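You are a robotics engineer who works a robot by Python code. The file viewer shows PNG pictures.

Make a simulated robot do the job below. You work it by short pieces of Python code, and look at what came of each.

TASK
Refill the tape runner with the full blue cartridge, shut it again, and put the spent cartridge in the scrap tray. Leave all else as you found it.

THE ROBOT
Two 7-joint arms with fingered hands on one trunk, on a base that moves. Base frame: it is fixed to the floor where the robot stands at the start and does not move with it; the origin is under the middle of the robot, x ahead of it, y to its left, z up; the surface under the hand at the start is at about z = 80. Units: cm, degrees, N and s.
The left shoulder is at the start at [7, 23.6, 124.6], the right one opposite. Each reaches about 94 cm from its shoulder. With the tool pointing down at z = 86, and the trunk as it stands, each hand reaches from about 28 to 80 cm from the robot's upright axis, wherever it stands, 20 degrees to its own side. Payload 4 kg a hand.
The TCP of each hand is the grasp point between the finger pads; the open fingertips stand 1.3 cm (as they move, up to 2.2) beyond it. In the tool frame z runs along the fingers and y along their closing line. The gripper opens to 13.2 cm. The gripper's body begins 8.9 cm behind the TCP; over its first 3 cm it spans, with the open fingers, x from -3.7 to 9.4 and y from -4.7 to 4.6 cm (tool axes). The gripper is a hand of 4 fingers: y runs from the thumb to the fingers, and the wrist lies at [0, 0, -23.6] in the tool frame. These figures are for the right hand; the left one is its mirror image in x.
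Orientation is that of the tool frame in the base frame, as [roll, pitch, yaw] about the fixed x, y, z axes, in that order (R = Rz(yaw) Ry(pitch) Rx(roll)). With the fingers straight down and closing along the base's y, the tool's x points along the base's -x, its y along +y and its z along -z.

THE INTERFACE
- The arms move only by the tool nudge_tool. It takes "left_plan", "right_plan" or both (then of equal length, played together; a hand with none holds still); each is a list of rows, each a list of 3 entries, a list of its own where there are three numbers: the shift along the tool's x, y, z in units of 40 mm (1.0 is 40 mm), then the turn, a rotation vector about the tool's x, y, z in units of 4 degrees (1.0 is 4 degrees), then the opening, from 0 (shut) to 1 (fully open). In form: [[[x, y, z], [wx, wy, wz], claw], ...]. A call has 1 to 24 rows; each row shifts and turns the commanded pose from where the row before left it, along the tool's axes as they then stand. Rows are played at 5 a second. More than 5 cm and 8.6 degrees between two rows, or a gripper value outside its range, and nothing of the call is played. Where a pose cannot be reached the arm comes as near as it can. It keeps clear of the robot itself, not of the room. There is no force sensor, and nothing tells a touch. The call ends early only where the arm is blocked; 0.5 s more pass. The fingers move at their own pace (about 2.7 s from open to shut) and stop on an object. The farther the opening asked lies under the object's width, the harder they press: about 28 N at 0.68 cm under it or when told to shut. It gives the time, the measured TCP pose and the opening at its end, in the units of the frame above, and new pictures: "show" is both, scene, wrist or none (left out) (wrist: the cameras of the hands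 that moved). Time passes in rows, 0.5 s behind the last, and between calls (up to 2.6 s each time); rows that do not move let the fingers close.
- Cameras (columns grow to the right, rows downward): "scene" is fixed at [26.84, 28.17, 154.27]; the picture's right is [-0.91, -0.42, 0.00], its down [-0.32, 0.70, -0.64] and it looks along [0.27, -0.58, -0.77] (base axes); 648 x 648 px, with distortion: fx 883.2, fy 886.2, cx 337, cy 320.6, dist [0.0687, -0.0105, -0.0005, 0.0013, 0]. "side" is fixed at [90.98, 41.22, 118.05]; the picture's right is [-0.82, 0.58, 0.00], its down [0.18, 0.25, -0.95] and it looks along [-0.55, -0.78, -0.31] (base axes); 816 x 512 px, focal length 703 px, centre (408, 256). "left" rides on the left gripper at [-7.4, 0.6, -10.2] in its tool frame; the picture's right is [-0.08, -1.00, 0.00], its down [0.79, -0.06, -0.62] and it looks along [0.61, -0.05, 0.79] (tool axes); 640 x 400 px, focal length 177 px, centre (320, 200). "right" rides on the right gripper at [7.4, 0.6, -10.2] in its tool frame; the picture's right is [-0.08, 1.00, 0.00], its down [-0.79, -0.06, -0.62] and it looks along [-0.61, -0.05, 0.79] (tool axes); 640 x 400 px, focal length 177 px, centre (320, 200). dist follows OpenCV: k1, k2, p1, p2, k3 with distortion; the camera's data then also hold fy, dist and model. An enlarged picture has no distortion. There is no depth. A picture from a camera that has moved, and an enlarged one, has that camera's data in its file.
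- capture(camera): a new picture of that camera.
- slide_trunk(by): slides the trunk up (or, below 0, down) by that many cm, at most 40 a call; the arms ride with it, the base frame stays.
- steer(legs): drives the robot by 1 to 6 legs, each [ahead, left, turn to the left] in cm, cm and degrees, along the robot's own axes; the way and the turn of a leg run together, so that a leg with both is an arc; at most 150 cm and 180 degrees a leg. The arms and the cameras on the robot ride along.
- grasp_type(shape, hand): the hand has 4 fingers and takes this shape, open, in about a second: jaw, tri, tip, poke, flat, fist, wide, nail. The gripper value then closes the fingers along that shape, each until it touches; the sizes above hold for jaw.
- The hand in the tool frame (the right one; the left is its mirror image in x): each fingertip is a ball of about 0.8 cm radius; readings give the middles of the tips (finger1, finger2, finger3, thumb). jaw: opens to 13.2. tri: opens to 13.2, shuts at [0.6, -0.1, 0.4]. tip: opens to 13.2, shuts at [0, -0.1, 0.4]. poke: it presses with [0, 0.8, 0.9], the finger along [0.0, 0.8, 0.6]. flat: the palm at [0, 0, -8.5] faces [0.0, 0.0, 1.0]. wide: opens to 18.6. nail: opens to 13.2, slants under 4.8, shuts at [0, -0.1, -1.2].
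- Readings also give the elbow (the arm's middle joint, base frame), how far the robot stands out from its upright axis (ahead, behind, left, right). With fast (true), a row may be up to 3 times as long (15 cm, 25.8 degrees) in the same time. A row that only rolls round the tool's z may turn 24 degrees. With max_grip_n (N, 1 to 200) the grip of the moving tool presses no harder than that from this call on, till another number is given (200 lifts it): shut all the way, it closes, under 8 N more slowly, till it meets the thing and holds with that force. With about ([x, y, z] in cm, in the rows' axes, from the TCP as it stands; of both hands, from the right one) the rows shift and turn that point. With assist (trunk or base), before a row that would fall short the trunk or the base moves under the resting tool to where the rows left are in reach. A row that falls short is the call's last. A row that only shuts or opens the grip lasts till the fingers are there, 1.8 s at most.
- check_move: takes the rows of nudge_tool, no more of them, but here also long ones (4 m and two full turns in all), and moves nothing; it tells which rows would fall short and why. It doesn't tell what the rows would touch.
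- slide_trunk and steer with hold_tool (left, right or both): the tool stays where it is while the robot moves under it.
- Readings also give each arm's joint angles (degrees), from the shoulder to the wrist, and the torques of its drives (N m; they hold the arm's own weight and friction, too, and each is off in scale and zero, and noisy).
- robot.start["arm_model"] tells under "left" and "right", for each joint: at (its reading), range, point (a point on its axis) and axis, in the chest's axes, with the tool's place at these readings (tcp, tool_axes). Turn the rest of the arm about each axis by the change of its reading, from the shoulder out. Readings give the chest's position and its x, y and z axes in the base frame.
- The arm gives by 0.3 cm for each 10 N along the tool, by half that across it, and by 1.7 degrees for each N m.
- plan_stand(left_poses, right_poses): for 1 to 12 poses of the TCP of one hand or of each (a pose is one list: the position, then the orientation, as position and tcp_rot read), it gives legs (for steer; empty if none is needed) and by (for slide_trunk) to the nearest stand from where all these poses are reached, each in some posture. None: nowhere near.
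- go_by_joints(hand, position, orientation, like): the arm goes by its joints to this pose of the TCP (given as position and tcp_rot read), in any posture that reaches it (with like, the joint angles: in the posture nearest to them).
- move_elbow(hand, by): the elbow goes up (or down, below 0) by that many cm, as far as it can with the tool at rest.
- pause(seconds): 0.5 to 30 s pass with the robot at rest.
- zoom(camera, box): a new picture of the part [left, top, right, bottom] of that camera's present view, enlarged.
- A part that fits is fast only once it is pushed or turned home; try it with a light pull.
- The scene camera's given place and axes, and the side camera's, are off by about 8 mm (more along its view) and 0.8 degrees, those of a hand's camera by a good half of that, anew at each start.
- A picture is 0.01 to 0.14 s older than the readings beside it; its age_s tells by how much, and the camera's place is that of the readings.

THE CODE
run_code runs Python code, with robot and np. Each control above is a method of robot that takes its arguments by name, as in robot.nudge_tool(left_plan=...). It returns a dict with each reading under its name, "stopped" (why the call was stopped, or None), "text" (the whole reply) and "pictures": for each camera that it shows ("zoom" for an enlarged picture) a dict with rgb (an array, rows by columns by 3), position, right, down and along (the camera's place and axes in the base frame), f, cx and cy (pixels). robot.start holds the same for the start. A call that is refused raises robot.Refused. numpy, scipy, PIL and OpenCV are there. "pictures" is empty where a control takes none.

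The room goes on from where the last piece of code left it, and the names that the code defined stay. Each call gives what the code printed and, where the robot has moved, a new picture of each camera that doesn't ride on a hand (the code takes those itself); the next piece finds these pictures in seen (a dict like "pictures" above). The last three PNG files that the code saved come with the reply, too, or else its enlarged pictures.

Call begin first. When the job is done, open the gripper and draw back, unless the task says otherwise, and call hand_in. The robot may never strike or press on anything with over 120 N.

Request:
begin()

```text
The code runs in /workdir/runs/start0.
time: 0.0
left_position: [55.91, 2.45, 100.57]
left_tcp_rot: [179.9, -0.1, 180.0]
left_gripper_width: 13.16
left_shape: jaw
left_fingertips: [[-2.36, 7.51, 0.5], [0.0, 7.37, 0.51], [2.33, 7.43, 0.45], [-0.04, -7.67, 0.42]]
left_joint angles: [111.7, 9.5, -109.8, 84.2, -76.2, 22.8, -106.3]
left_joint torques: [20.59, 0.62, 4.33, -5.03, -0.05, 0.2, -0.23]
left_elbow: [39.69, 26.49, 136.41]
right_position: [47.05, -47.81, 103.62]
right_tcp_rot: [179.7, 0.1, -180.0]
right_gripper_width: 13.18
right_shape: jaw
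right_fingertips: [[2.27, 7.44, 0.5], [-0.03, 7.37, 0.58], [-2.28, 7.39, 0.51], [-0.08, -7.46, 0.36]]
right_joint angles: [-21.3, 139.5, -2.6, 105.7, -45.8, 35.1, 39.2]
right_joint torques: [12.17, 10.82, 5.07, -6.16, -0.07, 0.09, 0.02]
right_elbow: [19.76, -46.44, 148.08]
trunk travel left (down, up): [-72.5, 21.5]
robot x, y, heading: [0.08, 0.28, 0.0]
stands out: [66.0, 28.8, 33.6, 56.5]
chest position: [0.38, -0.27, 124.4]
chest axes: [[1.0, 0.0, -0.0036], [0.0, 1.0, 0.0015], [0.0036, -0.0015, 1.0]]
at 0 s; pictures: scene, side
```

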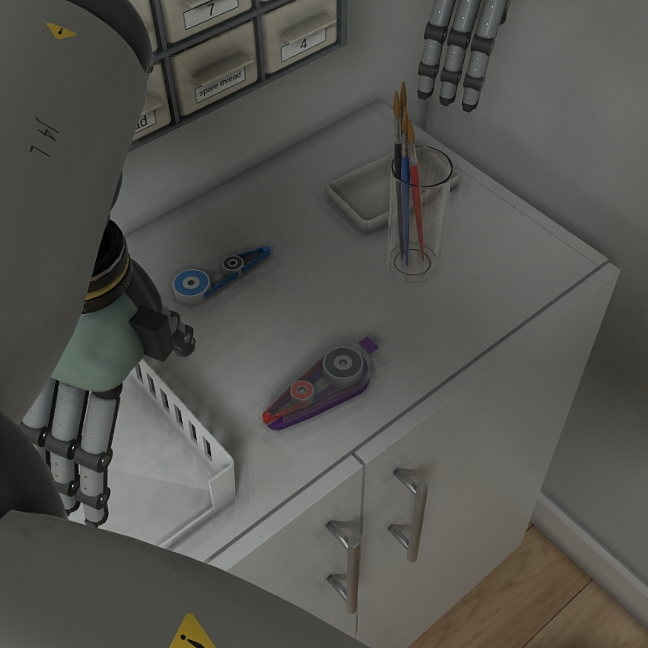

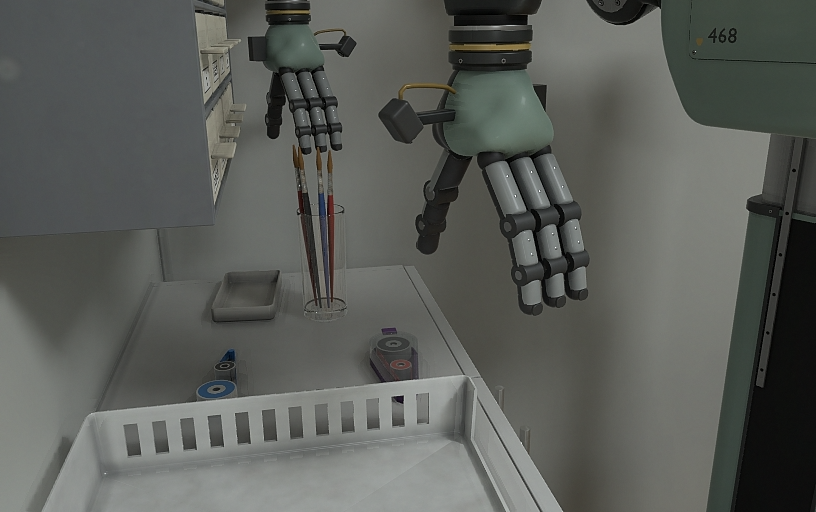

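```python
from PIL import Image
def sv(p,n):
    Image.fromarray(np.asarray(p['rgb']).astype('uint8')).save(n)
r=robot.zoom(camera='scene',box=[245,320,395,450]); sv(r['pictures']['zoom'],'a.png'); print({k:v for k,v in r['pictures']['zoom'].items() if k!='rgb'}, r['pictures']['zoom']['rgb'].shape)
r=robot.zoom(camera='scene',box=[160,215,290,325]); sv(r['pictures']['zoom'],'b.png')
r=robot.zoom(camera='side',box=[340,310,460,410]); sv(r['pictures']['zoom'],'c.png')
print(robot.start.keys())
print(robot.start['arm_model'])
```

```text
{'position': array([ 26.84,  28.17, 154.27]), 'right': array([-0.9075, -0.42  ,  0.    ]), 'down': array([-0.3223,  0.6963, -0.6413]), 'along': array([ 0.2694, -0.582 , -0.7673]), 'f': 3816.8, 'cx': 397.2, 'cy': 46.7, 'age_s': 0.113} (648, 648, 3)
dict_keys(['stopped', 'text', 'time', 'left_position', 'left_tcp_rot', 'left_gripper_width', 'left_shape', 'left_fingertips', 'left_joint angles', 'left_joint torques', 'left_elbow', 'right_position', 'right_tcp_rot', 'right_gripper_width', 'right_shape', 'right_fingertips', 'right_joint angles', 'right_joint torques', 'right_elbow', 'trunk travel left (down, up)', 'robot x, y, heading', 'stands out', 'chest position', 'chest axes', 'pictures', 'arm_model'])
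{'left': {'at': [111.72, 9.54, -109.83, 84.21, -76.17, 22.77, -106.28], 'range': [[-66.0, 170.0], [-23.0, 147.0], [-147.0, 147.0], [2.0, 144.0], [-84.0, 84.0], [-115.0, 115.0], [-172.0, 172.0]], 'point': [[6.55, 16.41, 0.03], [6.55, 23.74, 0.02], [16.09, 25.47, 3.85], [39.18, 26.6, 12.0], [52.1, 2.01, 7.16], [55.06, 2.85, -0.06], [55.1, 2.84, -5.56]], 'axis': [[0.0, -1.0, 0.0015], [-0.3734, 0.0014, 0.9277], [-0.9148, -0.1663, -0.368], [0.2992, 0.3332, -0.8941], [-0.8828, -0.2591, -0.3919], [-0.2802, 0.9599, -0.0034], [-0.006, 0.0018, 1.0]], 'slides': [False, False, False, False, False, False, False], 'tcp': [55.2, 2.81, -23.69], 'tool_axes': [[-1.0, 0.0, -0.006], [0.0, 1.0, -0.0018], [0.006, -0.0018, -1.0]]}, 'right': {'at': [-21.32, 139.5, -2.61, 105.71, -45.76, 35.12, 39.24], 'range': [[-66.0, 170.0], [-23.0, 147.0], [-147.0, 147.0], [2.0, 144.0], [-84.0, 84.0], [-115.0, 115.0], [-172.0, 172.0]], 'point': [[6.55, -16.04, 0.08], [6.55, -23.37, 0.09], [9.41, -30.12, 7.49], [18.96, -46.0, 23.54], [43.34, -44.02, 9.52], [46.24, -47.52, 3.12], [46.27, -47.52, -2.38]], 'axis': [[0.0, -1.0, 0.0015], [-0.9328, 0.0005, 0.3603], [0.274, -0.6484, 0.7103], [0.2762, 0.7605, 0.5876], [0.5132, -0.6337, 0.5789], [0.7749, 0.6321, 0.0049], [0.0066, -0.0003, -1.0]], 'slides': [False, False, False, False, False, False, False], 'tcp': [46.39, -47.52, -20.51], 'tool_axes': [[-1.0, 0.0007, -0.0066], [0.0007, 1.0, -0.0002], [0.0066, -0.0003, -1.0]]}}
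at 0 s; pictures: a.png, b.png, c.png
```

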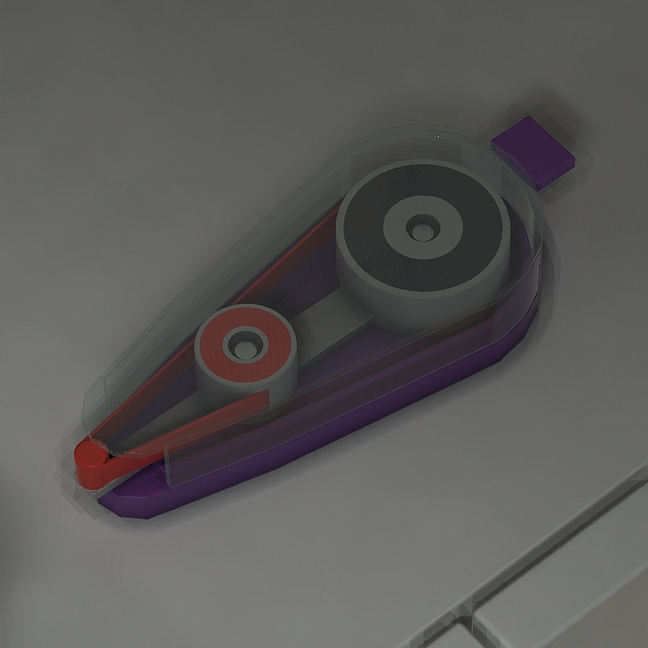

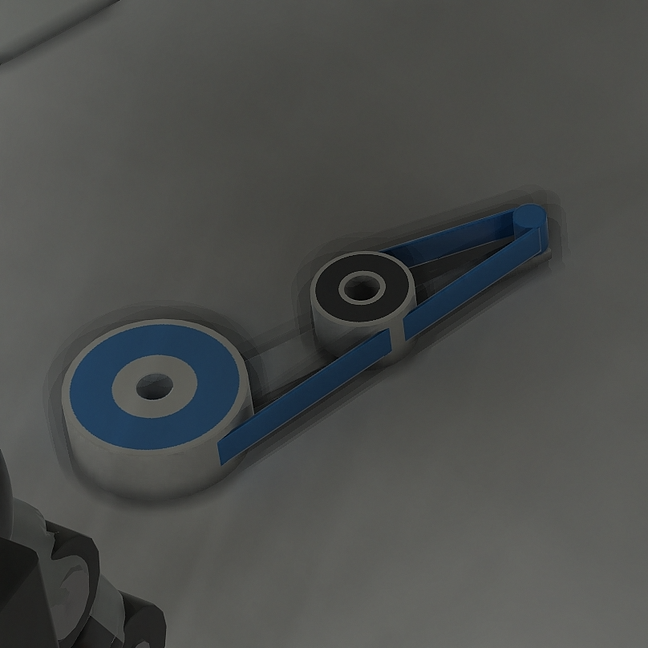

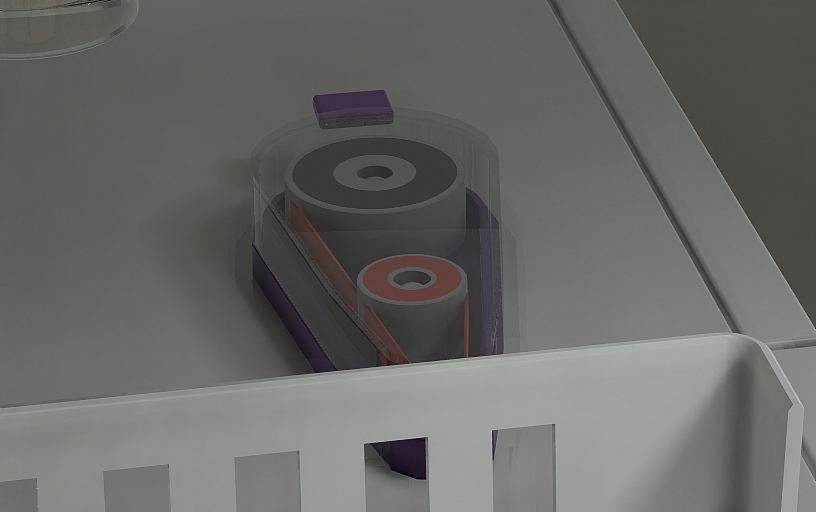

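```python
import cv2
from scipy.spatial.transform import Rotation as Rot
def ray(p,u,v):
    f=p['f'] if 'f' in p else p['fx']
    if p.get('dist') is not None and np.any(np.array(p['dist'])!=0):
        K=np.array([[f,0,p['cx']],[0,p.get('fy',f),p['cy']],[0,0,1]])
        x,y=cv2.undistortPoints(np.array([[[u,v]]],float),K,np.array(p['dist'],float))[0,0]
    else:
        x,y=(u-p['cx'])/f,(v-p['cy'])/p.get('fy',f)
    d=np.array(p['right'])*x+np.array(p['down'])*y+np.array(p['along'])
    return np.array(p['position'],float),d/np.linalg.norm(d)
def onz(p,u,v,z):
    o,d=ray(p,u,v); return o+d*(z-o[2])/d[2]
def tri(*obs):
    A=np.zeros((3,3));b=np.zeros(3);rs=[]
    for p,u,v in obs:
        o,d=ray(p,u,v);M=np.eye(3)-np.outer(d,d);A+=M;b+=M@o;rs.append((o,M))
    X=np.linalg.solve(A,b)
    return X,[round(float(np.linalg.norm(M@(X-o))),2) for o,M in rs]
def proj(p,X):
    X=np.array(X,float)-p['position']; z=X@p['along']
    return np.array([p['cx']+p['f']*(X@p['right'])/z,p['cy']+p.get('fy',p['f'])*(X@p['down'])/z])
def zoom(cam,box,name=None,gain=1.0):
    p=robot.zoom(camera=cam,box=[int(b) for b in box])['pictures']['zoom']
    if name: Image.fromarray(np.clip(np.asarray(p['rgb']).astype(float)*gain,0,255).astype('uint8')).save(name)
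    return p
def cap(cam,name=None,gain=1.0,s=1):
    p=robot.capture(camera=cam)['pictures'][cam]
    if name:
        im=Image.fromarray(np.clip(np.asarray(p['rgb']).astype(float)*gain,0,255).astype('uint8'))
        if s!=1: im=im.resize((im.width*s,im.height*s),Image.LANCZOS)
        im.save(name)
    return p
np.set_printoptions(precision=2,suppress=True)
A0=zoom('scene',[245,320,395,450]);B0=zoom('scene',[160,215,290,325]);C0=zoom('side',[340,310,460,410])
D0=zoom('side',[180,330,270,410],'c.png',1.5)
L0=cap('left','a.png',1.3,2);R0=cap('right','b.png',1.3,2)
print(tri((A0,422,228),(C0,375,172)))
print(tri((A0,245,343),(C0,412,278)))
print(tri((A0,529,116),(C0,314,95)))
print(tri((A0,574,158),(C0,387,91)))
print({k:v for k,v in L0.items() if k!='rgb'})
```

```text
(array([ 49.02, -21.13,  82.99]), [0.01, 0.01])
(array([ 51.3 , -16.41,  82.95]), [0.04, 0.04])
(array([ 48.05, -25.13,  83.2 ]), [0.03, 0.03])
(array([ 46.53, -24.33,  83.24]), [0.02, 0.02])
{'position': array([ 63.38,   3.22, 110.61]), 'right': array([ 0.08, -1.  , -0.  ]), 'down': array([-0.78, -0.06,  0.62]), 'along': array([-0.62, -0.05, -0.79]), 'f': 177.2, 'cx': 320.0, 'cy': 200.0, 'age_s': 0.048}
at 0 s; pictures: c.png, a.png, b.png
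```

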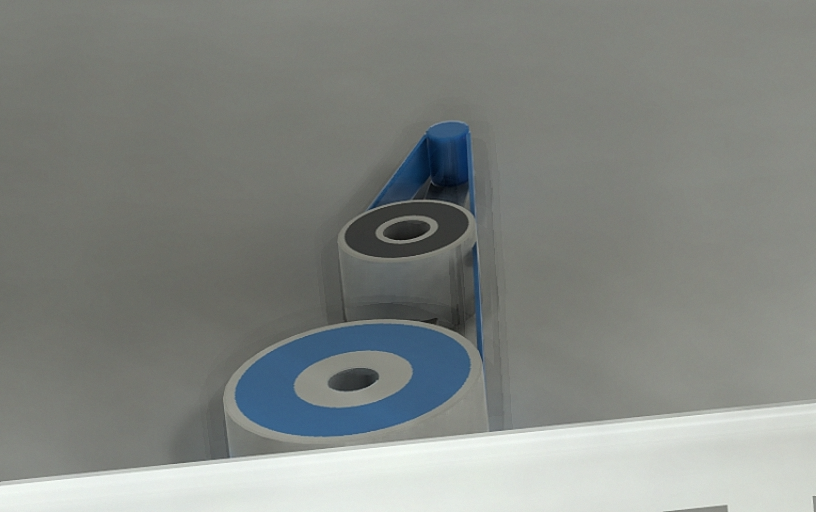

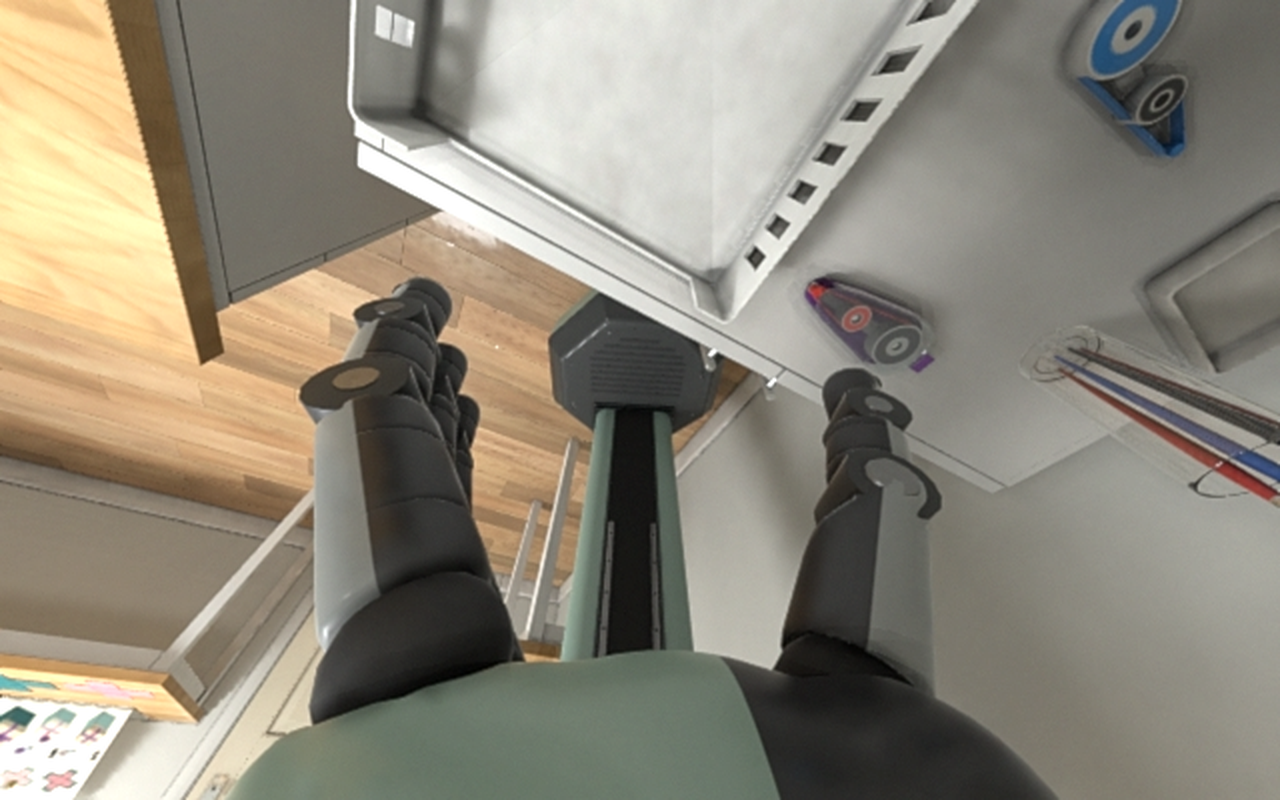

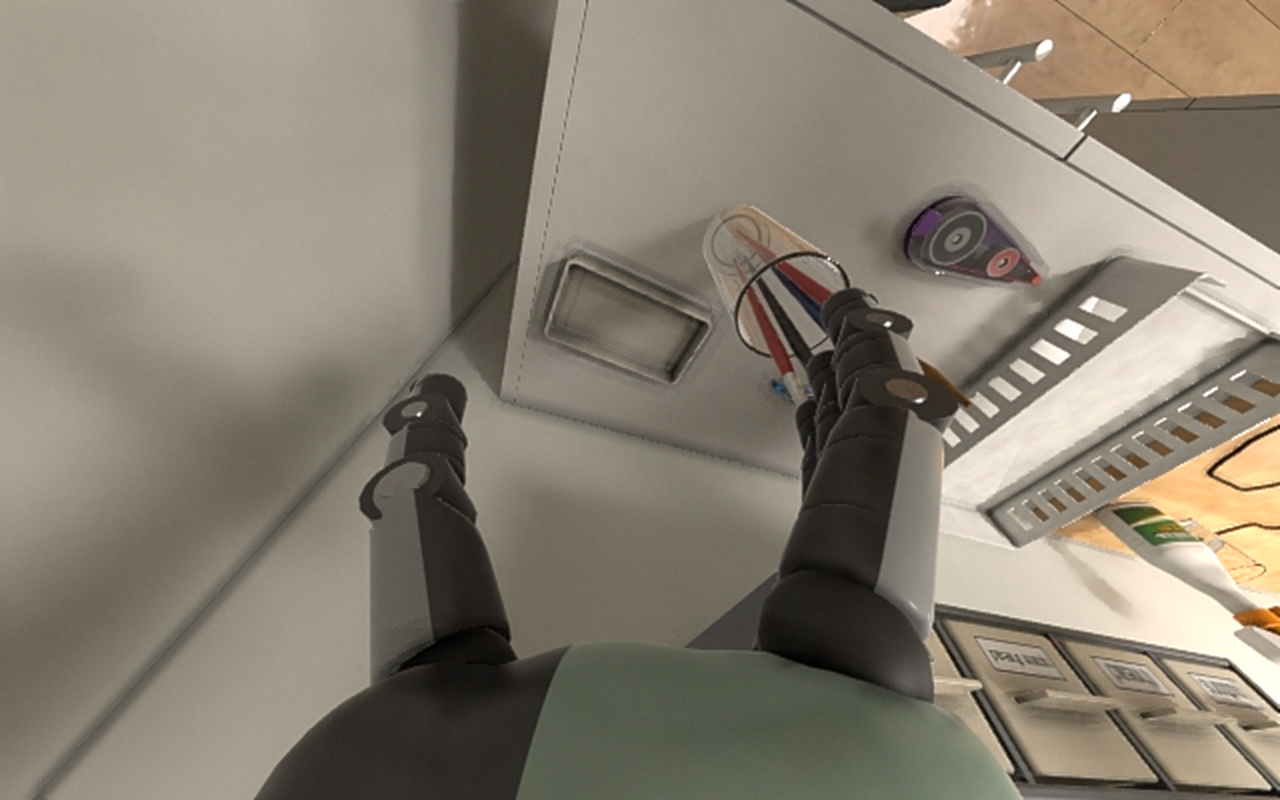

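```python
L1=zoom('left',[390,125,480,195],'a.png',1.3)
R1=zoom('right',[440,85,535,150],'b.png',1.3)
T0=zoom('scene',[315,120,475,290],'c.png',1.6)
print(L1['rgb'].shape,R1['rgb'].shape)
print(tri((B0,155,386),(D0,353,379)),tri((B0,362,288),(D0,407,229)),tri((B0,530,215),(D0,449,130)))
```

```text
(400, 640, 3) (400, 640, 3)
(array([ 69.2 , -24.94,  81.75]), [0.09, 0.09]) (array([ 66.48, -29.47,  81.82]), [0.06, 0.06]) (array([ 64.2 , -33.26,  81.63]), [0.06, 0.06])
at 0 s; pictures: a.png, b.png, c.png
```

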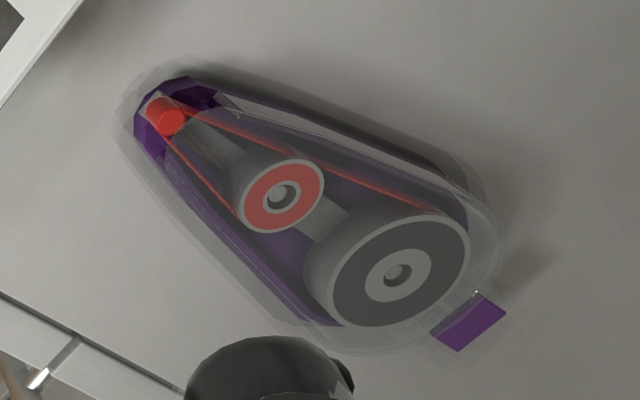

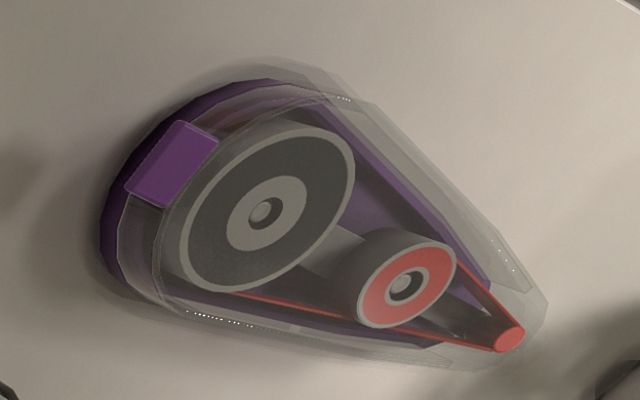

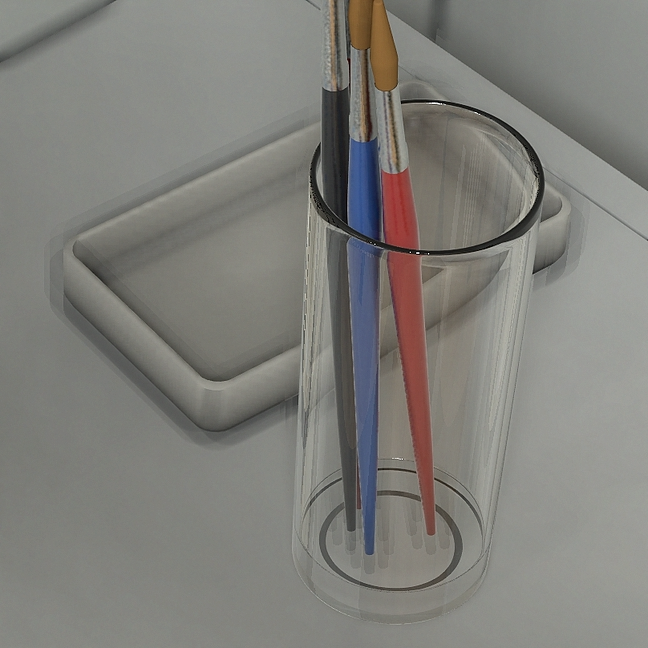

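```python
S=cap('scene');SD=cap('side')
print({k:v for k,v in S.items() if k!='rgb'})
print('big',tri((A0,422,228),(C0,375,172),(L1,397,272),(R1,265,211)))
print('small',tri((A0,245,343),(C0,412,278),(L1,280,196),(R1,406,286)))
print('big w',tri((L1,397,272),(R1,265,211)))
print('small w',tri((L1,280,196),(R1,406,286)))
print('tip w',tri((L1,171,121),(R1,509,339)),tri((A0,91,453),(L1,171,121),(R1,509,339)))
print('tab w',tri((L1,506,313),(R1,124,188)),tri((L1,457,351),(R1,178,120)))
print('glass bottom',tri((S,412,261),(SD,325,305)))
print('glass top',tri((S,421,166),(SD,321,210)))
print('brush top',tri((S,403,82),(SD,295,146)))
print('tray corners', [onz(S,u,v,82) for u,v in [(329,187),(366,222),(459,172),(421,141)]])
print('tray', tri((S,329,187),(SD,211,306)),tri((S,366,222),(SD,273,304)))
print('letter tray',tri((S,233,460),(SD,470,377)))
print('table',[onz(S,u,v,80) for u,v in [(380,98),(620,268),(358,458),(130,235),(205,562)]])
print('table corner',tri((S,380,98),(SD,152,283)),tri((S,620,268),(SD,414,265)))
print('cabinet',tri((S,345,44),(SD,232,172)))
E=zoom('side',[130,0,290,260],'a.png',1.4)
F=zoom('scene',[250,380,320,440],'b.png',1.8)
G=zoom('scene',[320,330,390,400],'c.png',1.8)
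```

```text
{'position': array([ 26.84,  28.17, 154.27]), 'right': array([-0.91, -0.42,  0.  ]), 'down': array([-0.32,  0.7 , -0.64]), 'along': array([ 0.27, -0.58, -0.77]), 'f': 883.2, 'cx': 337.0, 'cy': 320.6, 'fy': 886.2, 'dist': array([ 0.07, -0.01, -0.  ,  0.  ,  0.  ]), 'model': 'radial', 'age_s': 0.113}
big (array([ 49.14, -21.36,  82.54]), [0.06, 0.43, 0.37, 0.23])
small (array([ 51.45, -16.51,  82.59]), [0.14, 0.36, 0.38, 0.25])
big w (array([ 49.3 , -21.27,  82.16]), [0.06, 0.06])
small w (array([ 51.61, -16.37,  82.23]), [0.12, 0.12])
tip w (array([ 53.52, -12.3 ,  82.01]), [0.11, 0.11]) (array([ 53.46, -12.5 ,  82.14]), [0.25, 0.26, 0.1])
tab w (array([ 48.28, -25.44,  82.37]), [0.13, 0.13]) (array([ 46.73, -24.68,  82.36]), [0.12, 0.12])
glass bottom (array([ 48.41, -38.54,  81.83]), [0.22, 0.22])
glass top (array([ 48.44, -38.75,  95.3 ]), [0.09, 0.09])
brush top (array([ 51.32, -39.62, 103.86]), [0.09, 0.09])
tray corners [array([ 61.98, -45.41,  82.  ]), array([ 55.44, -41.72,  82.  ]), array([ 48.56, -54.6 ,  82.  ]), array([ 55. , -58.2,  82. ])]
tray (array([ 61.95, -45.17,  82.59]), [0.3, 0.3]) (array([ 55.12, -40.91,  82.89]), [0.04, 0.04])
letter tray (array([51.91, -4.38, 86.91]), [0.3, 0.3])
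table [array([ 64.29, -66.82,  80.  ]), array([ 26.84, -48.83,  80.  ]), array([ 43.81, -13.33,  80.  ]), array([ 80.77, -29.81,  80.  ]), array([51.86,  2.05, 80.  ])]
table corner (array([ 64.09, -66.39,  80.25]), [0.08, 0.08]) (array([ 26.86, -47.84,  81.  ]), [0.04, 0.04])
cabinet (array([ 58.98, -44.05, 101.75]), [1.23, 1.23])
at 0 s; pictures: a.png, b.png, c.png
```

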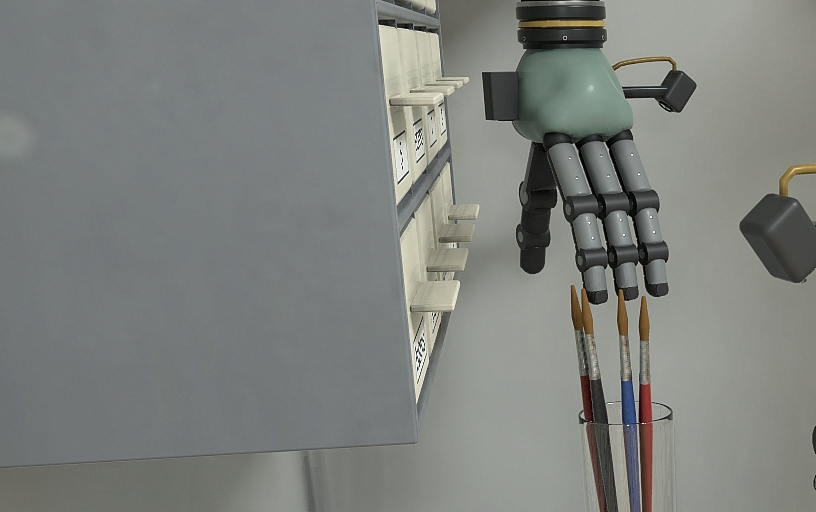

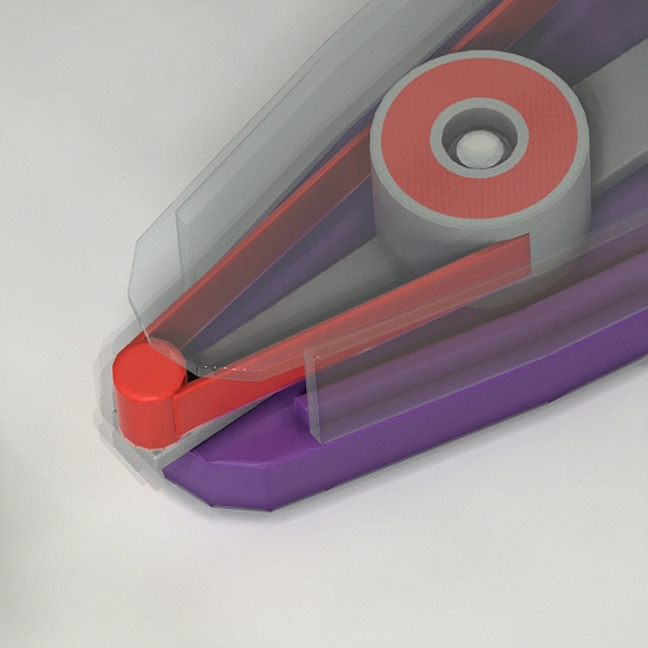

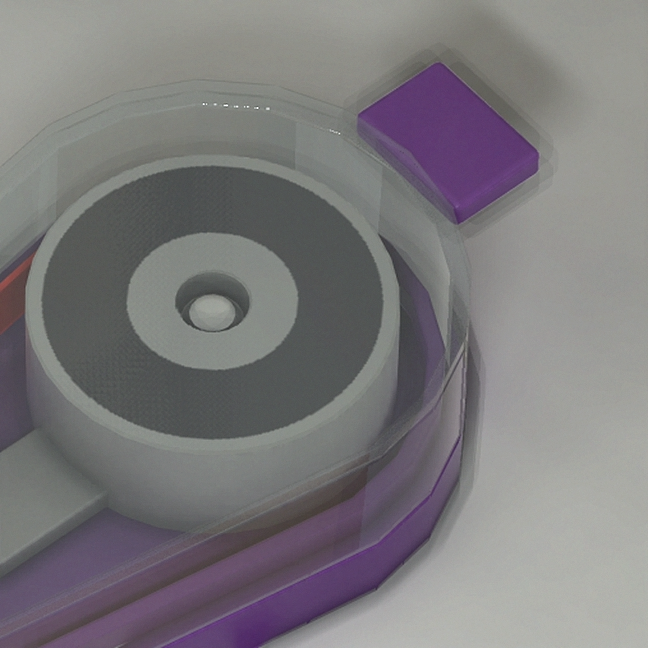

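```python
H=zoom('scene',[120,0,360,170],'a.png',1.8)
def plane(p,a,b):
    o,d1=ray(p,*a);_,d2=ray(p,*b);n=np.cross(d1,d2);return o,n/np.linalg.norm(n)
def hit(p,uv,pl):
    o,d=ray(p,*uv);return o+d*((pl[0]-o)@pl[1])/(d@pl[1])
pl=plane(S,(345,44),(135,147))
near=hit(E,(417,443),pl);print(near)
far=hit(S,(345,44),(near,np.array([0,0,1.])));print(far, proj(E,far))
n=np.array([-0.913,0.407,0]);w0=np.array([64.2,-66.6,0])
print('depth',(near-w0)@n,(far-w0)@n)
print('tab', tri((E,458,281),(S,150,105)))
I=zoom('right',[330,260,640,400],'b.png',1.3)
```

```text
[ 74.7   -5.22 105.03]
[ 58.13 -41.25 105.03] [464.5  276.49]
depth 15.395047456098856 15.859547282600465
tab (array([ 66.76, -21.02, 108.35]), [0.37, 0.37])
at 0 s; pictures: a.png, b.png
```

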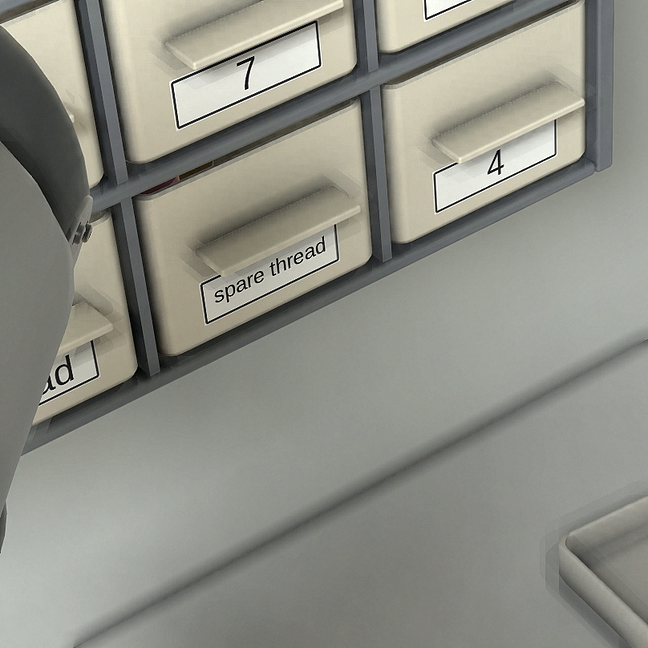

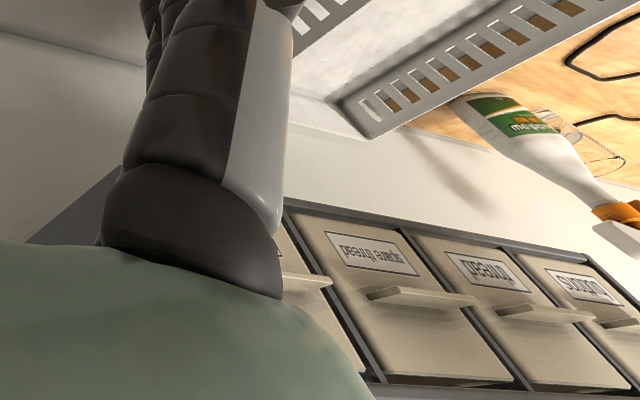

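```python
U=np.array([0.407,0.913,0]);U/=np.linalg.norm(U);N=np.array([-U[1],U[0],0]);Z=np.array([0,0,1.])
def ud(X): X=np.array(X,float); return np.array([(X-w0)@U,(X-w0)@N,X[2]])
def W(u,d,z): return w0+u*U+d*N+z*Z
print('baseboard',ud(onz(S,535,522,0)),ud(onz(S,648,620,0)))
print('corner',ud(tri((S,424,125),(SD,163,280))[0]))
ST=dict(robot.start)
def upd(r):
    for k,v in r.items():
        if k not in('pictures','text'): ST[k]=v
    if r.get('stopped'): print('STOPPED',r['stopped'])
    return r
def pose(h): return np.array(ST[h+'_position'],float),Rot.from_euler('xyz',ST[h+'_tcp_rot'],degrees=True).as_matrix()
CL={'left':1.0,'right':1.0}
def rows_to(p0,R0,p1,R1,c,step=2.0,rstep=6.0,n=None):
    rv=Rot.from_matrix(R0.T@R1).as_rotvec(degrees=True)
    if n is None: n=max(1,int(np.ceil(np.linalg.norm(p1-p0)/step-1e-9)),int(np.ceil(np.linalg.norm(rv)/rstep-1e-9)))
    rows=[];Rc=R0.copy()
    for i in range(n):
        rows.append([[float(x) for x in Rc.T@(p1-p0)/n/4],[float(x) for x in rv/n/4],float(c)])
        Rc=Rc@Rot.from_rotvec(rv/n,degrees=True).as_matrix()
    return rows
def play(h,rows,**kw):
    r=None
    for i in range(0,len(rows),24):
        r=upd(robot.nudge_tool(**{h+'_plan':rows[i:i+24]},**kw))
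        if r.get('stopped'): break
    return r
def rep(h):
    p,R=pose(h)
    print(h,'t',ST['time'],'pos',p,'ud',ud(p),'rot',np.array(ST[h+'_tcp_rot']),'w',ST[h+'_gripper_width'],'q',np.array(ST[h+'_joint angles']),'elbow ud',ud(ST[h+'_elbow']))
def goto(h,p1,R1=None,c=None,step=2.0,rstep=6.0,q=False,**kw):
    p0,R0=pose(h)
    if R1 is None:R1=R0
    if c is not None: CL[h]=c
    r=play(h,rows_to(p0,R0,np.array(p1,float),R1,CL[h],step,rstep),**kw)
    if not q: rep(h)
    return r
def check(h,wps):
    p0,R0=pose(h);rows=[]
    for p1,R1 in wps:
        rows+=rows_to(p0,R0,np.array(p1,float),R1,CL[h],n=1);p0,R0=np.array(p1,float),R1
    r=robot.check_move(**{h+'_plan':rows});print(r['text']);return r
def Rdown(ax,tilt=0,about=None):
    # tool x along heading ax (deg), z down; then tilt about a world axis
    x=np.array([np.cos(np.radians(ax)),np.sin(np.radians(ax)),0]);z=-Z;y=np.cross(z,x)
    R=np.c_[x,y,z]
    if tilt: R=Rot.from_rotvec(np.array(about)/np.linalg.norm(about)*tilt,degrees=True).as_matrix()@R
    return R
p,R=pose('right')
r=goto('right',p+[0,0,9]);print(r['text'])
```

```text
baseboard [-9.08 37.82  0.  ] [-9.64 62.81  0.  ]
corner [-5.39  2.48 76.95]
right t 2.2 pos [ 46.98 -47.69 112.61] ud [ 10.26  23.43 112.61] rot [ 179.7    0.  -180. ] w 13.18 q [-15.3 137.    7.7 100.  -66.7  41.7  29. ] elbow ud [ -1.41  51.35 148.43]
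time: 2.2
left_position: [55.9, 2.45, 100.57]
left_tcp_rot: [179.9, -0.1, 180.0]
left_gripper_width: 13.16
left_shape: jaw
left_fingertips: [[-2.36, 7.51, 0.5], [0.0, 7.37, 0.51], [2.33, 7.43, 0.45], [-0.04, -7.67, 0.42]]
left_joint angles: [111.7, 9.5, -109.9, 84.1, -76.2, 22.8, -106.3]
left_joint torques: [21.55, 0.29, 4.22, -5.4, 0.02, 0.21, -0.28]
left_elbow: [39.53, 26.53, 136.75]
right_position: [46.98, -47.69, 112.61]
right_tcp_rot: [179.7, 0.0, -180.0]
right_gripper_width: 13.18
right_shape: jaw
right_fingertips: [[2.27, 7.44, 0.5], [-0.03, 7.37, 0.58], [-2.28, 7.39, 0.51], [-0.08, -7.46, 0.36]]
right_joint angles: [-15.3, 137.0, 7.7, 100.0, -66.7, 41.7, 29.0]
right_joint torques: [11.98, 10.98, 6.32, -6.03, -0.12, 0.03, 0.04]
right_elbow: [16.73, -46.98, 148.43]
right joints allow a turn about the tool's z of: [140.0, -200.0]
trunk travel left (down, up): [-72.5, 21.5]
robot x, y, heading: [0.08, 0.28, 0.0]
stands out: [66.0, 28.8, 33.6, 56.4]
chest position: [0.36, -0.27, 124.43]
chest axes: [[1.0, 0.0, -0.0035], [0.0, 1.0, 0.0014], [0.0035, -0.0014, 1.0]]
at 2 s; pictures: scene, side
```

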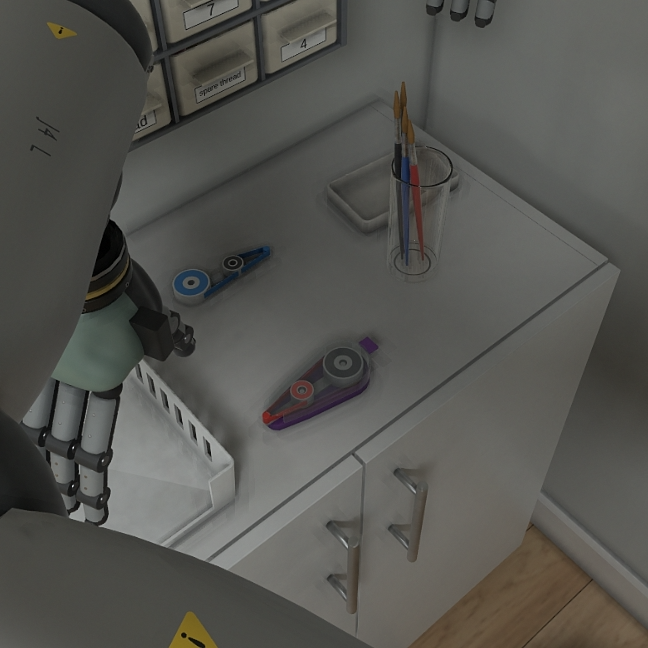

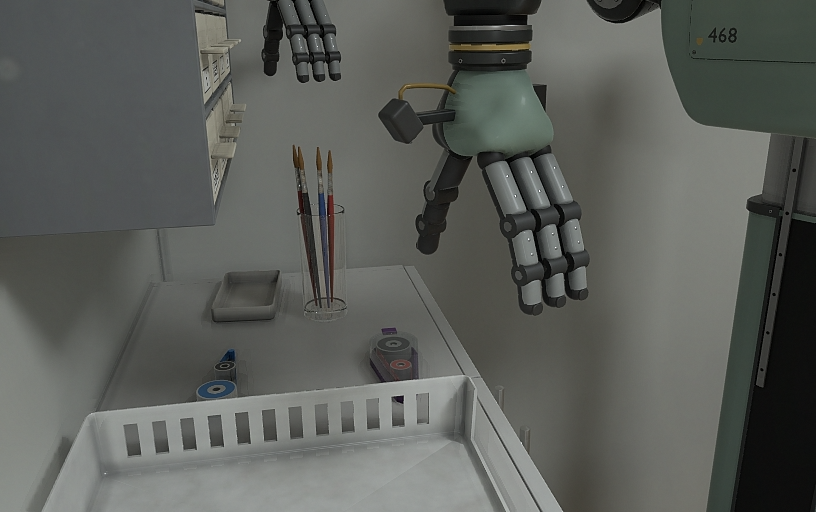

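```python
pl_,Rl=pose('left')
check('left',[([46,20,106],Rl)])
goto('left',[46,20,106],step=3)
p,R=pose('right')
check('right',[(W(20,34,112.6),R),(W(38,33,110),R),(W(38,33,100),Rdown(64)),(W(36,32,82),Rdown(64))])
check('right',[(W(20,34,112.6),R),(W(38,33,110),R),(W(38,33,100),Rdown(244)),(W(36,32,82),Rdown(244))])
goto('right',W(20,32,112.6),step=2.5)
goto('right',W(38,33,110),step=2.5)
```

```text
every row is in reach
left fingertips at the last pose, as now bent (base frame): [[48.2, 27.6, 105.4], [45.9, 27.6, 105.4], [43.6, 27.6, 105.4], [45.9, 12.6, 105.5]]
left t 4.0 pos [ 45.95  20.34 106.01] ud [ 71.98  52.07 106.01] rot [-179.9    0.1  180. ] w 13.16 q [ 131.8   39.9 -119.6  119.4  -73.8   26.4 -105. ] elbow ud [ 86.48  76.7  142.39]
right hand would fall short: row 3, 4 (row 3: joint 1, 5, 7 at its end (1 is at the shoulder); short by 1.2 cm and 13.0 degrees; another posture of the arm reaches the last pose; with assist the robot looks for a place from which the rows are in reach)
right fingertips at the last pose, as now bent (base frame): [[57.4, -22.2, 81.3], [56.4, -24.2, 81.3], [55.4, -26.3, 81.3], [43.0, -17.7, 81.4]]
right hand would fall short: row 4 (row 4: joint 1, 2 at its end (1 is at the shoulder); short by 6.9 cm and 0.0 degrees; another posture of the arm reaches the last pose; with assist the robot looks for a place from which the rows are in reach)
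right fingertips at the last pose, as now bent (base frame): [[42.1, -19.8, 81.3], [43.1, -17.7, 81.3], [44.1, -15.7, 81.3], [56.5, -24.3, 81.4]]
right t 6.4 pos [ 43.31 -35.7  112.42] ud [ 19.72  31.66 112.42] rot [ 179.7    0.  -180. ] w 13.18 q [-12.9 136.6  20.6 118.9 -65.4  39.4  52.1] elbow ud [ -1.54  52.34 149.23]
right t 8.6 pos [ 49.53 -18.26 110.12] ud [ 38.18  33.08 110.12] rot [179.8   0.1 179.9] w 13.18 q [-46.5 146.5  61.4 109.  -76.1  32.5  70.5] elbow ud [  9.69  41.7  144.35]
at 9 s; pictures: scene, side
```

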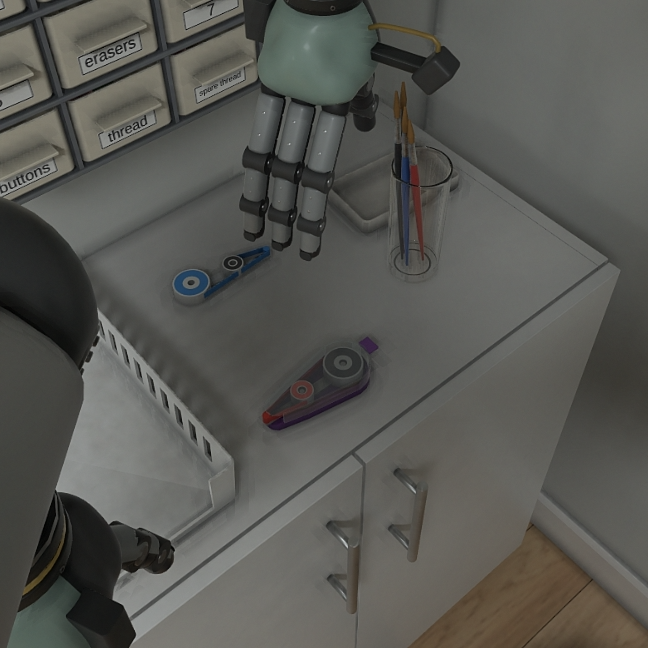

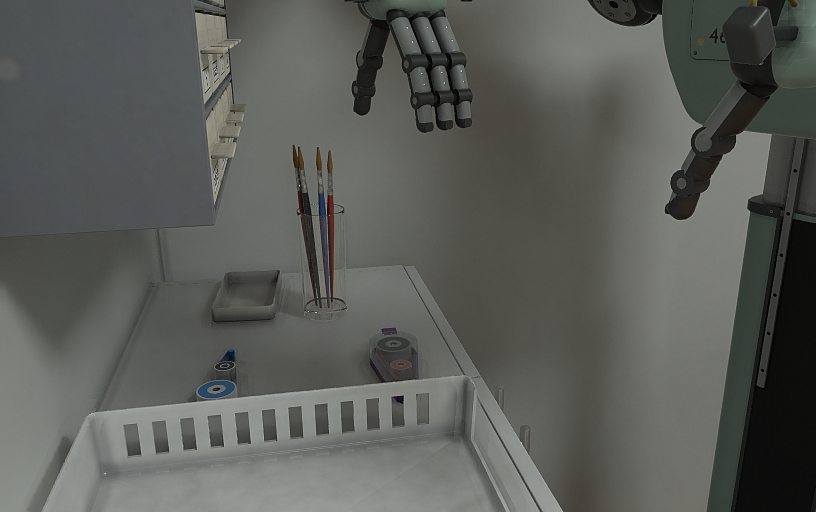

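```python
from scipy.optimize import least_squares
AM=robot.start['arm_model']
def fk(h,q,chest=None,pts=False):
    m=AM[h];Rr=np.eye(3);t=np.zeros(3);P=[]
    for i in range(7):
        a=np.array(m['axis'][i]);pt=np.array(m['point'][i])
        P.append(Rr@pt+t)
        Ri=Rot.from_rotvec(a/np.linalg.norm(a)*np.radians(q[i]-m['at'][i])).as_matrix()
        t=Rr@(pt-Ri@pt)+t;Rr=Rr@Ri
    p=Rr@np.array(m['tcp'])+t;R=Rr@np.array(m['tool_axes']).T
    C=np.array(ST['chest axes']).T;c=np.array(ST['chest position']) if chest is None else np.array(chest)
    if pts: return C@p+c,C@R,[C@x+c for x in P]
    return C@p+c,C@R
print(fk('right',ST['right_joint angles'],pts=True),ST['right_position'],ST['right_elbow'])
def ik(h,p,R,q0,chest=None,wm=0.0):
    rg=np.array(AM[h]['range']);mid=rg.mean(1);hw=(rg[:,1]-rg[:,0])/2
    def f(q):
        pp,RR=fk(h,q,chest)
        return np.r_[(pp-p),Rot.from_matrix(R.T@RR).as_rotvec()*30,wm*((q-mid)/hw)**3]
    s=least_squares(f,np.clip(q0,rg[:,0]+.1,rg[:,1]-.1),bounds=(rg[:,0],rg[:,1]),max_nfev=60)
    return s.x,np.linalg.norm(s.fun[:6]),np.min(np.minimum(s.x-rg[:,0],rg[:,1]-s.x))
rng=np.random.default_rng(0)
def fam(h,p,R,dz=0,n=8):
    rg=np.array(AM[h]['range']);out=[];ch=np.array(ST['chest position'])+[0,0,dz]
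    for i in range(n):
        q,e,m=ik(h,p,R,rng.uniform(rg[:,0],rg[:,1]),ch,0.1)
        if e<0.1 and not any(np.abs(q-o).max()<12 for o in out):
            out.append(q);print('  dz',dz,np.round(q),'margin %.0f'%m,'elbow',ud(fk(h,q,ch,True)[2][3]))
    return out
for h in('right','left'):
  for ax in(244,64):
    print(h,ax)
    for dz in(0,15):
        fam(h,W(36,32,82),Rdown(ax),dz)
```

```text
(array([ 49.22, -18.15, 110.35]), array([[-1.,  0.,  0.],
       [ 0.,  1.,  0.],
       [-0.,  0., -1.]]), [array([  7.01, -16.12, 124.6 ]), array([  7.01, -23.45, 124.61]), array([ 13.31, -29.19, 130.6 ]), array([ 30.15, -40.3 , 144.53]), array([ 45.17, -16.76, 140.59]), array([ 49.16, -18.17, 133.98]), array([ 49.17, -18.16, 128.48])]) [49.53, -18.26, 110.12] [30.06, -40.77, 144.35]
right 244
  dz 0 [  94.   37. -118.  103.  -65.   -2.    0.] margin 19 elbow [ 10.74  35.36 125.48]
  dz 15 [   9.   -3.    7.   86.  -43.  -96. -118.] margin 19 elbow [ 20.85  62.79 105.78]
  dz 15 [ 54.  35. -82.  80. -71. -26. -25.] margin 13 elbow [ 10.38  40.05 122.36]
right 64
  dz 15 [ 58.  35. -88.  81. -68. -23. 157.] margin 15 elbow [ 10.65  39.32 123.58]
  dz 15 [  6.  -0.  -4.  89.   3. -95.  28.] margin 20 elbow [ 19.18  63.84 105.39]
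left 244
left 64
at 9 s; pictures: none, as the robot has not moved
```

```python
import time
def fk2(h,q,base):
    # base=(x,y,heading,chest z)
    m=AM[h];Rr=np.eye(3);t=np.zeros(3);P=[]
    for i in range(7):
        a=AX[h][i];pt=PT[h][i];P.append(Rr@pt+t)
        th=np.radians(q[i]-m['at'][i]);K=KK[h][i]
        Ri=np.eye(3)+np.sin(th)*K+(1-np.cos(th))*K@K
        t=Rr@(pt-Ri@pt)+t;Rr=Rr@Ri
    c,s=np.cos(np.radians(base[2])),np.sin(np.radians(base[2]));C=np.array([[c,-s,0],[s,c,0],[0,0,1]])
    o=np.array([base[0],base[1],base[3]])+C@[0.3,-0.3,0]
    return C@(Rr@np.array(m['tcp'])+t)+o,C@Rr@np.array(m['tool_axes']).T,[C@x+o for x in P]
AX={h:[np.array(a)/np.linalg.norm(a) for a in AM[h]['axis']] for h in AM};PT={h:[np.array(a) for a in AM[h]['point']] for h in AM}
KK={h:[np.array([[0,-a[2],a[1]],[a[2],0,-a[0]],[-a[1],a[0],0]]) for a in AX[h]] for h in AM}
def ik2(h,p,R,q0,base,wm=0.1):
    rg=np.array(AM[h]['range']);mid=rg.mean(1);hw=(rg[:,1]-rg[:,0])/2
    def f(q):
        pp,RR,_=fk2(h,q,base)
        return np.r_[(pp-p),(RR-R).ravel()*20,wm*((q-mid)/hw)**4]
    s=least_squares(f,np.clip(q0,rg[:,0]+.1,rg[:,1]-.1),bounds=(rg[:,0],rg[:,1]),max_nfev=100)
    return s.x,np.linalg.norm(s.fun[:12]),np.min(np.minimum(s.x-rg[:,0],rg[:,1]-s.x))
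tg={'run244':(W(36,32,82),Rdown(244),-30),'run64':(W(36,32,82),Rdown(64),150),
    'blue':(W(40,12,81),Rdown(156,-30,-U),60),'blue244':(W(40,12,81),Rdown(244,-30,-U),-30),'tray64':(W(8,15,83),Rdown(64),140),'tray244':(W(15,15,83),Rdown(244),-30)}
print(tg['blue'][1][:,2]@N)
for base in[(0,0,0,104),(0,0,0,96),(4,10,0,104),(4,10,-10,104),(0,0,-24,104)]:
    print(base)
    for k,(p,R,q7) in tg.items():
        q,e,m=ik2('right',p,R,[-25,138,20,105,-60,35,q7],base)
        print('  ',k,np.round(q),'err %.2f margin %.0f'%(e,m),'elbow',ud(fk2('right',q,base)[2][3]))
    for k,q7 in(('run244',-40),('run64',140)):
        p,R,_=tg[k]
        q,e,m=ik2('left',p,R,[110,10,-110,84,-70,20,q7],base)
        print('   L',k,np.round(q),'err %.2f margin %.0f'%(e,m),'elbow',ud(fk2('left',q,base)[2][3]))
```

```text
0.5
(0, 0, 0, 104)
   run244 [-50. 145.  52. 112. -66.  25.   7.] err 0.00 margin 2 elbow [  9.53  40.54 121.88]
   run64 [-66. 140.  72. 103. -84.  21. 172.] err 3.38 margin 0 elbow [  8.11  37.62 114.89]
   blue [-66. 147.  52.  68. -70.  48.  63.] err 13.16 margin 0 elbow [ 12.13  36.89 114.83]
   blue244 [-66. 147.  52.  68. -70.  48. -25.] err 13.17 margin 0 elbow [ 12.13  36.89 114.83]
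   tray64 [-41. 134.  17.  79. -64.  37. 136.] err 0.00 margin 13 elbow [  0.88  43.22 120.88]
   tray244 [-45. 138.  24.  81. -63.  37. -35.] err 0.00 margin 9 elbow [  4.02  41.86 121.18]
   L run244 [ 110.  -23. -103.   57.  -81.   27.  -36.] err 1.35 margin 0 elbow [ 55.77  55.81 114.12]
   L run64 [ 110.  -23. -103.   57.  -81.   27.  144.] err 1.35 margin 0 elbow [ 55.77  55.8  114.12]
(0, 0, 0, 96)
   run244 [-41. 147.  52. 109. -70.  35.   4.] err 0.00 margin 0 elbow [  9.15  43.52 117.94]
   run64 [-51. 144.  64. 101. -84.  33. 172.] err 2.65 margin 0 elbow [  9.11  40.72 114.02]
   blue [-65. 147.  62.  63. -84.  45.  56.] err 13.74 margin 0 elbow [ 12.31  37.13 107.6 ]
   blue244 [-65. 147.  63.  63. -84.  45. -32.] err 13.74 margin 0 elbow [ 12.32  37.13 107.59]
   tray64 [-34. 140.  13.  75. -69.  46. 132.] err 0.00 margin 7 elbow [  3.16  44.84 116.8 ]
   tray244 [-38. 143.  21.  77. -69.  46. -41.] err 0.00 margin 4 elbow [  5.87  43.71 116.89]
   L run244 [ 129.  -23. -116.   63.  -65.   50.  -26.] err 1.77 margin 0 elbow [ 54.22  59.83 114.5 ]
   L run64 [ 129.  -23. -116.   63.  -65.   50.  154.] err 1.78 margin 0 elbow [ 54.22  59.82 114.49]
(4, 10, 0, 104)
   run244 [-36. 134.  34. 120. -63.  24.  -2.] err 0.00 margin 13 elbow [ 11.91  45.04 123.14]
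   run64 [-56. 123.  64. 117. -84.  18. 172.] err 0.57 margin 0 elbow [  9.17  42.1  114.91]
   blue [-66. 147.  45.  59. -81.  51.  44.] err 10.23 margin 0 elbow [ 22.71  37.24 114.53]
   blue244 [-66. 147.  45.  59. -81.  51. -44.] err 10.24 margin 0 elbow [ 22.71  37.24 114.53]
   tray64 [-38. 131.   4.  71. -61.  43. 124.] err 0.00 margin 16 elbow [  9.43  44.69 120.39]
   tray244 [-39. 134.  10.  77. -61.  40. -47.] err 0.00 margin 13 elbow [ 11.2   44.08 121.17]
   L run244 [110. -23. -98.  66. -72.  22. -23.] err 6.81 margin 0 elbow [ 66.47  56.28 114.27]
   L run64 [110. -23. -98.  66. -72.  22. 157.] err 6.81 margin 0 elbow [ 66.47  56.28 114.27]
(4, 10, -10, 104)
   run244 [-49. 144.  50. 111. -65.  25.  -5.] err 0.00 margin 3 elbow [ 12.15  46.32 121.9 ]
   run64 [-57. 140.  61. 109. -75.  21. 172.] err 0.00 margin 0 elbow [ 10.77  44.97 118.45]
   blue [-66. 147.  55.  70. -71.  44.  55.] err 15.34 margin 0 elbow [ 14.83  42.   114.97]
   blue244 [-66. 147.  55.  70. -71.  44. -33.] err 15.35 margin 0 elbow [ 14.83  42.   114.97]
   tray64 [-53. 143.  18.  61. -61.  47. 123.] err 0.00 margin 4 elbow [ 10.5   45.24 118.74]
   tray244 [-54. 145.  26.  66. -63.  43. -50.] err 0.00 margin 2 elbow [ 12.24  44.75 119.29]
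   L run244 [ 110.  -23. -103.   57.  -79.   27.  -25.] err 2.49 margin 0 elbow [ 61.02  53.02 114.14]
   L run64 [ 110.  -23. -103.   57.  -79.   27.  155.] err 2.50 margin 0 elbow [ 61.02  53.02 114.14]
(0, 0, -24, 104)
   run244 [-66. 147.  75. 112. -64.  15.  -6.] err 11.35 margin 0 elbow [ -5.32  50.47 115.98]
   run64 [-66. 147.  75. 111. -64.  16. 172.] err 11.39 margin 0 elbow [ -5.32  50.47 115.96]
   blue [-66. 147.  64.  90. -48.  35.  77.] err 27.69 margin 0 elbow [ -5.5   50.35 115.4 ]
   blue244 [-66. 147.  64.  90. -48.  35. -11.] err 27.69 margin 0 elbow [ -5.5   50.35 115.4 ]
   tray64 [-66. 147.  62.  71. -73.  22. 130.] err 6.05 margin 0 elbow [ -5.54  50.33 115.3 ]
   tray244 [-66. 147.  65.  79. -70.  20. -41.] err 8.15 margin 0 elbow [ -5.48  50.36 115.46]
   L run244 [ 122.    6. -121.   90.  -63.   32.   -9.] err 0.00 margin 21 elbow [ 59.13  48.6  121.24]
   L run64 [ 118.    8. -115.   88.  -70.   29.  168.] err 0.00 margin 4 elbow [ 59.92  47.65 119.36]
at 9 s; pictures: none, as the robot has not moved
```

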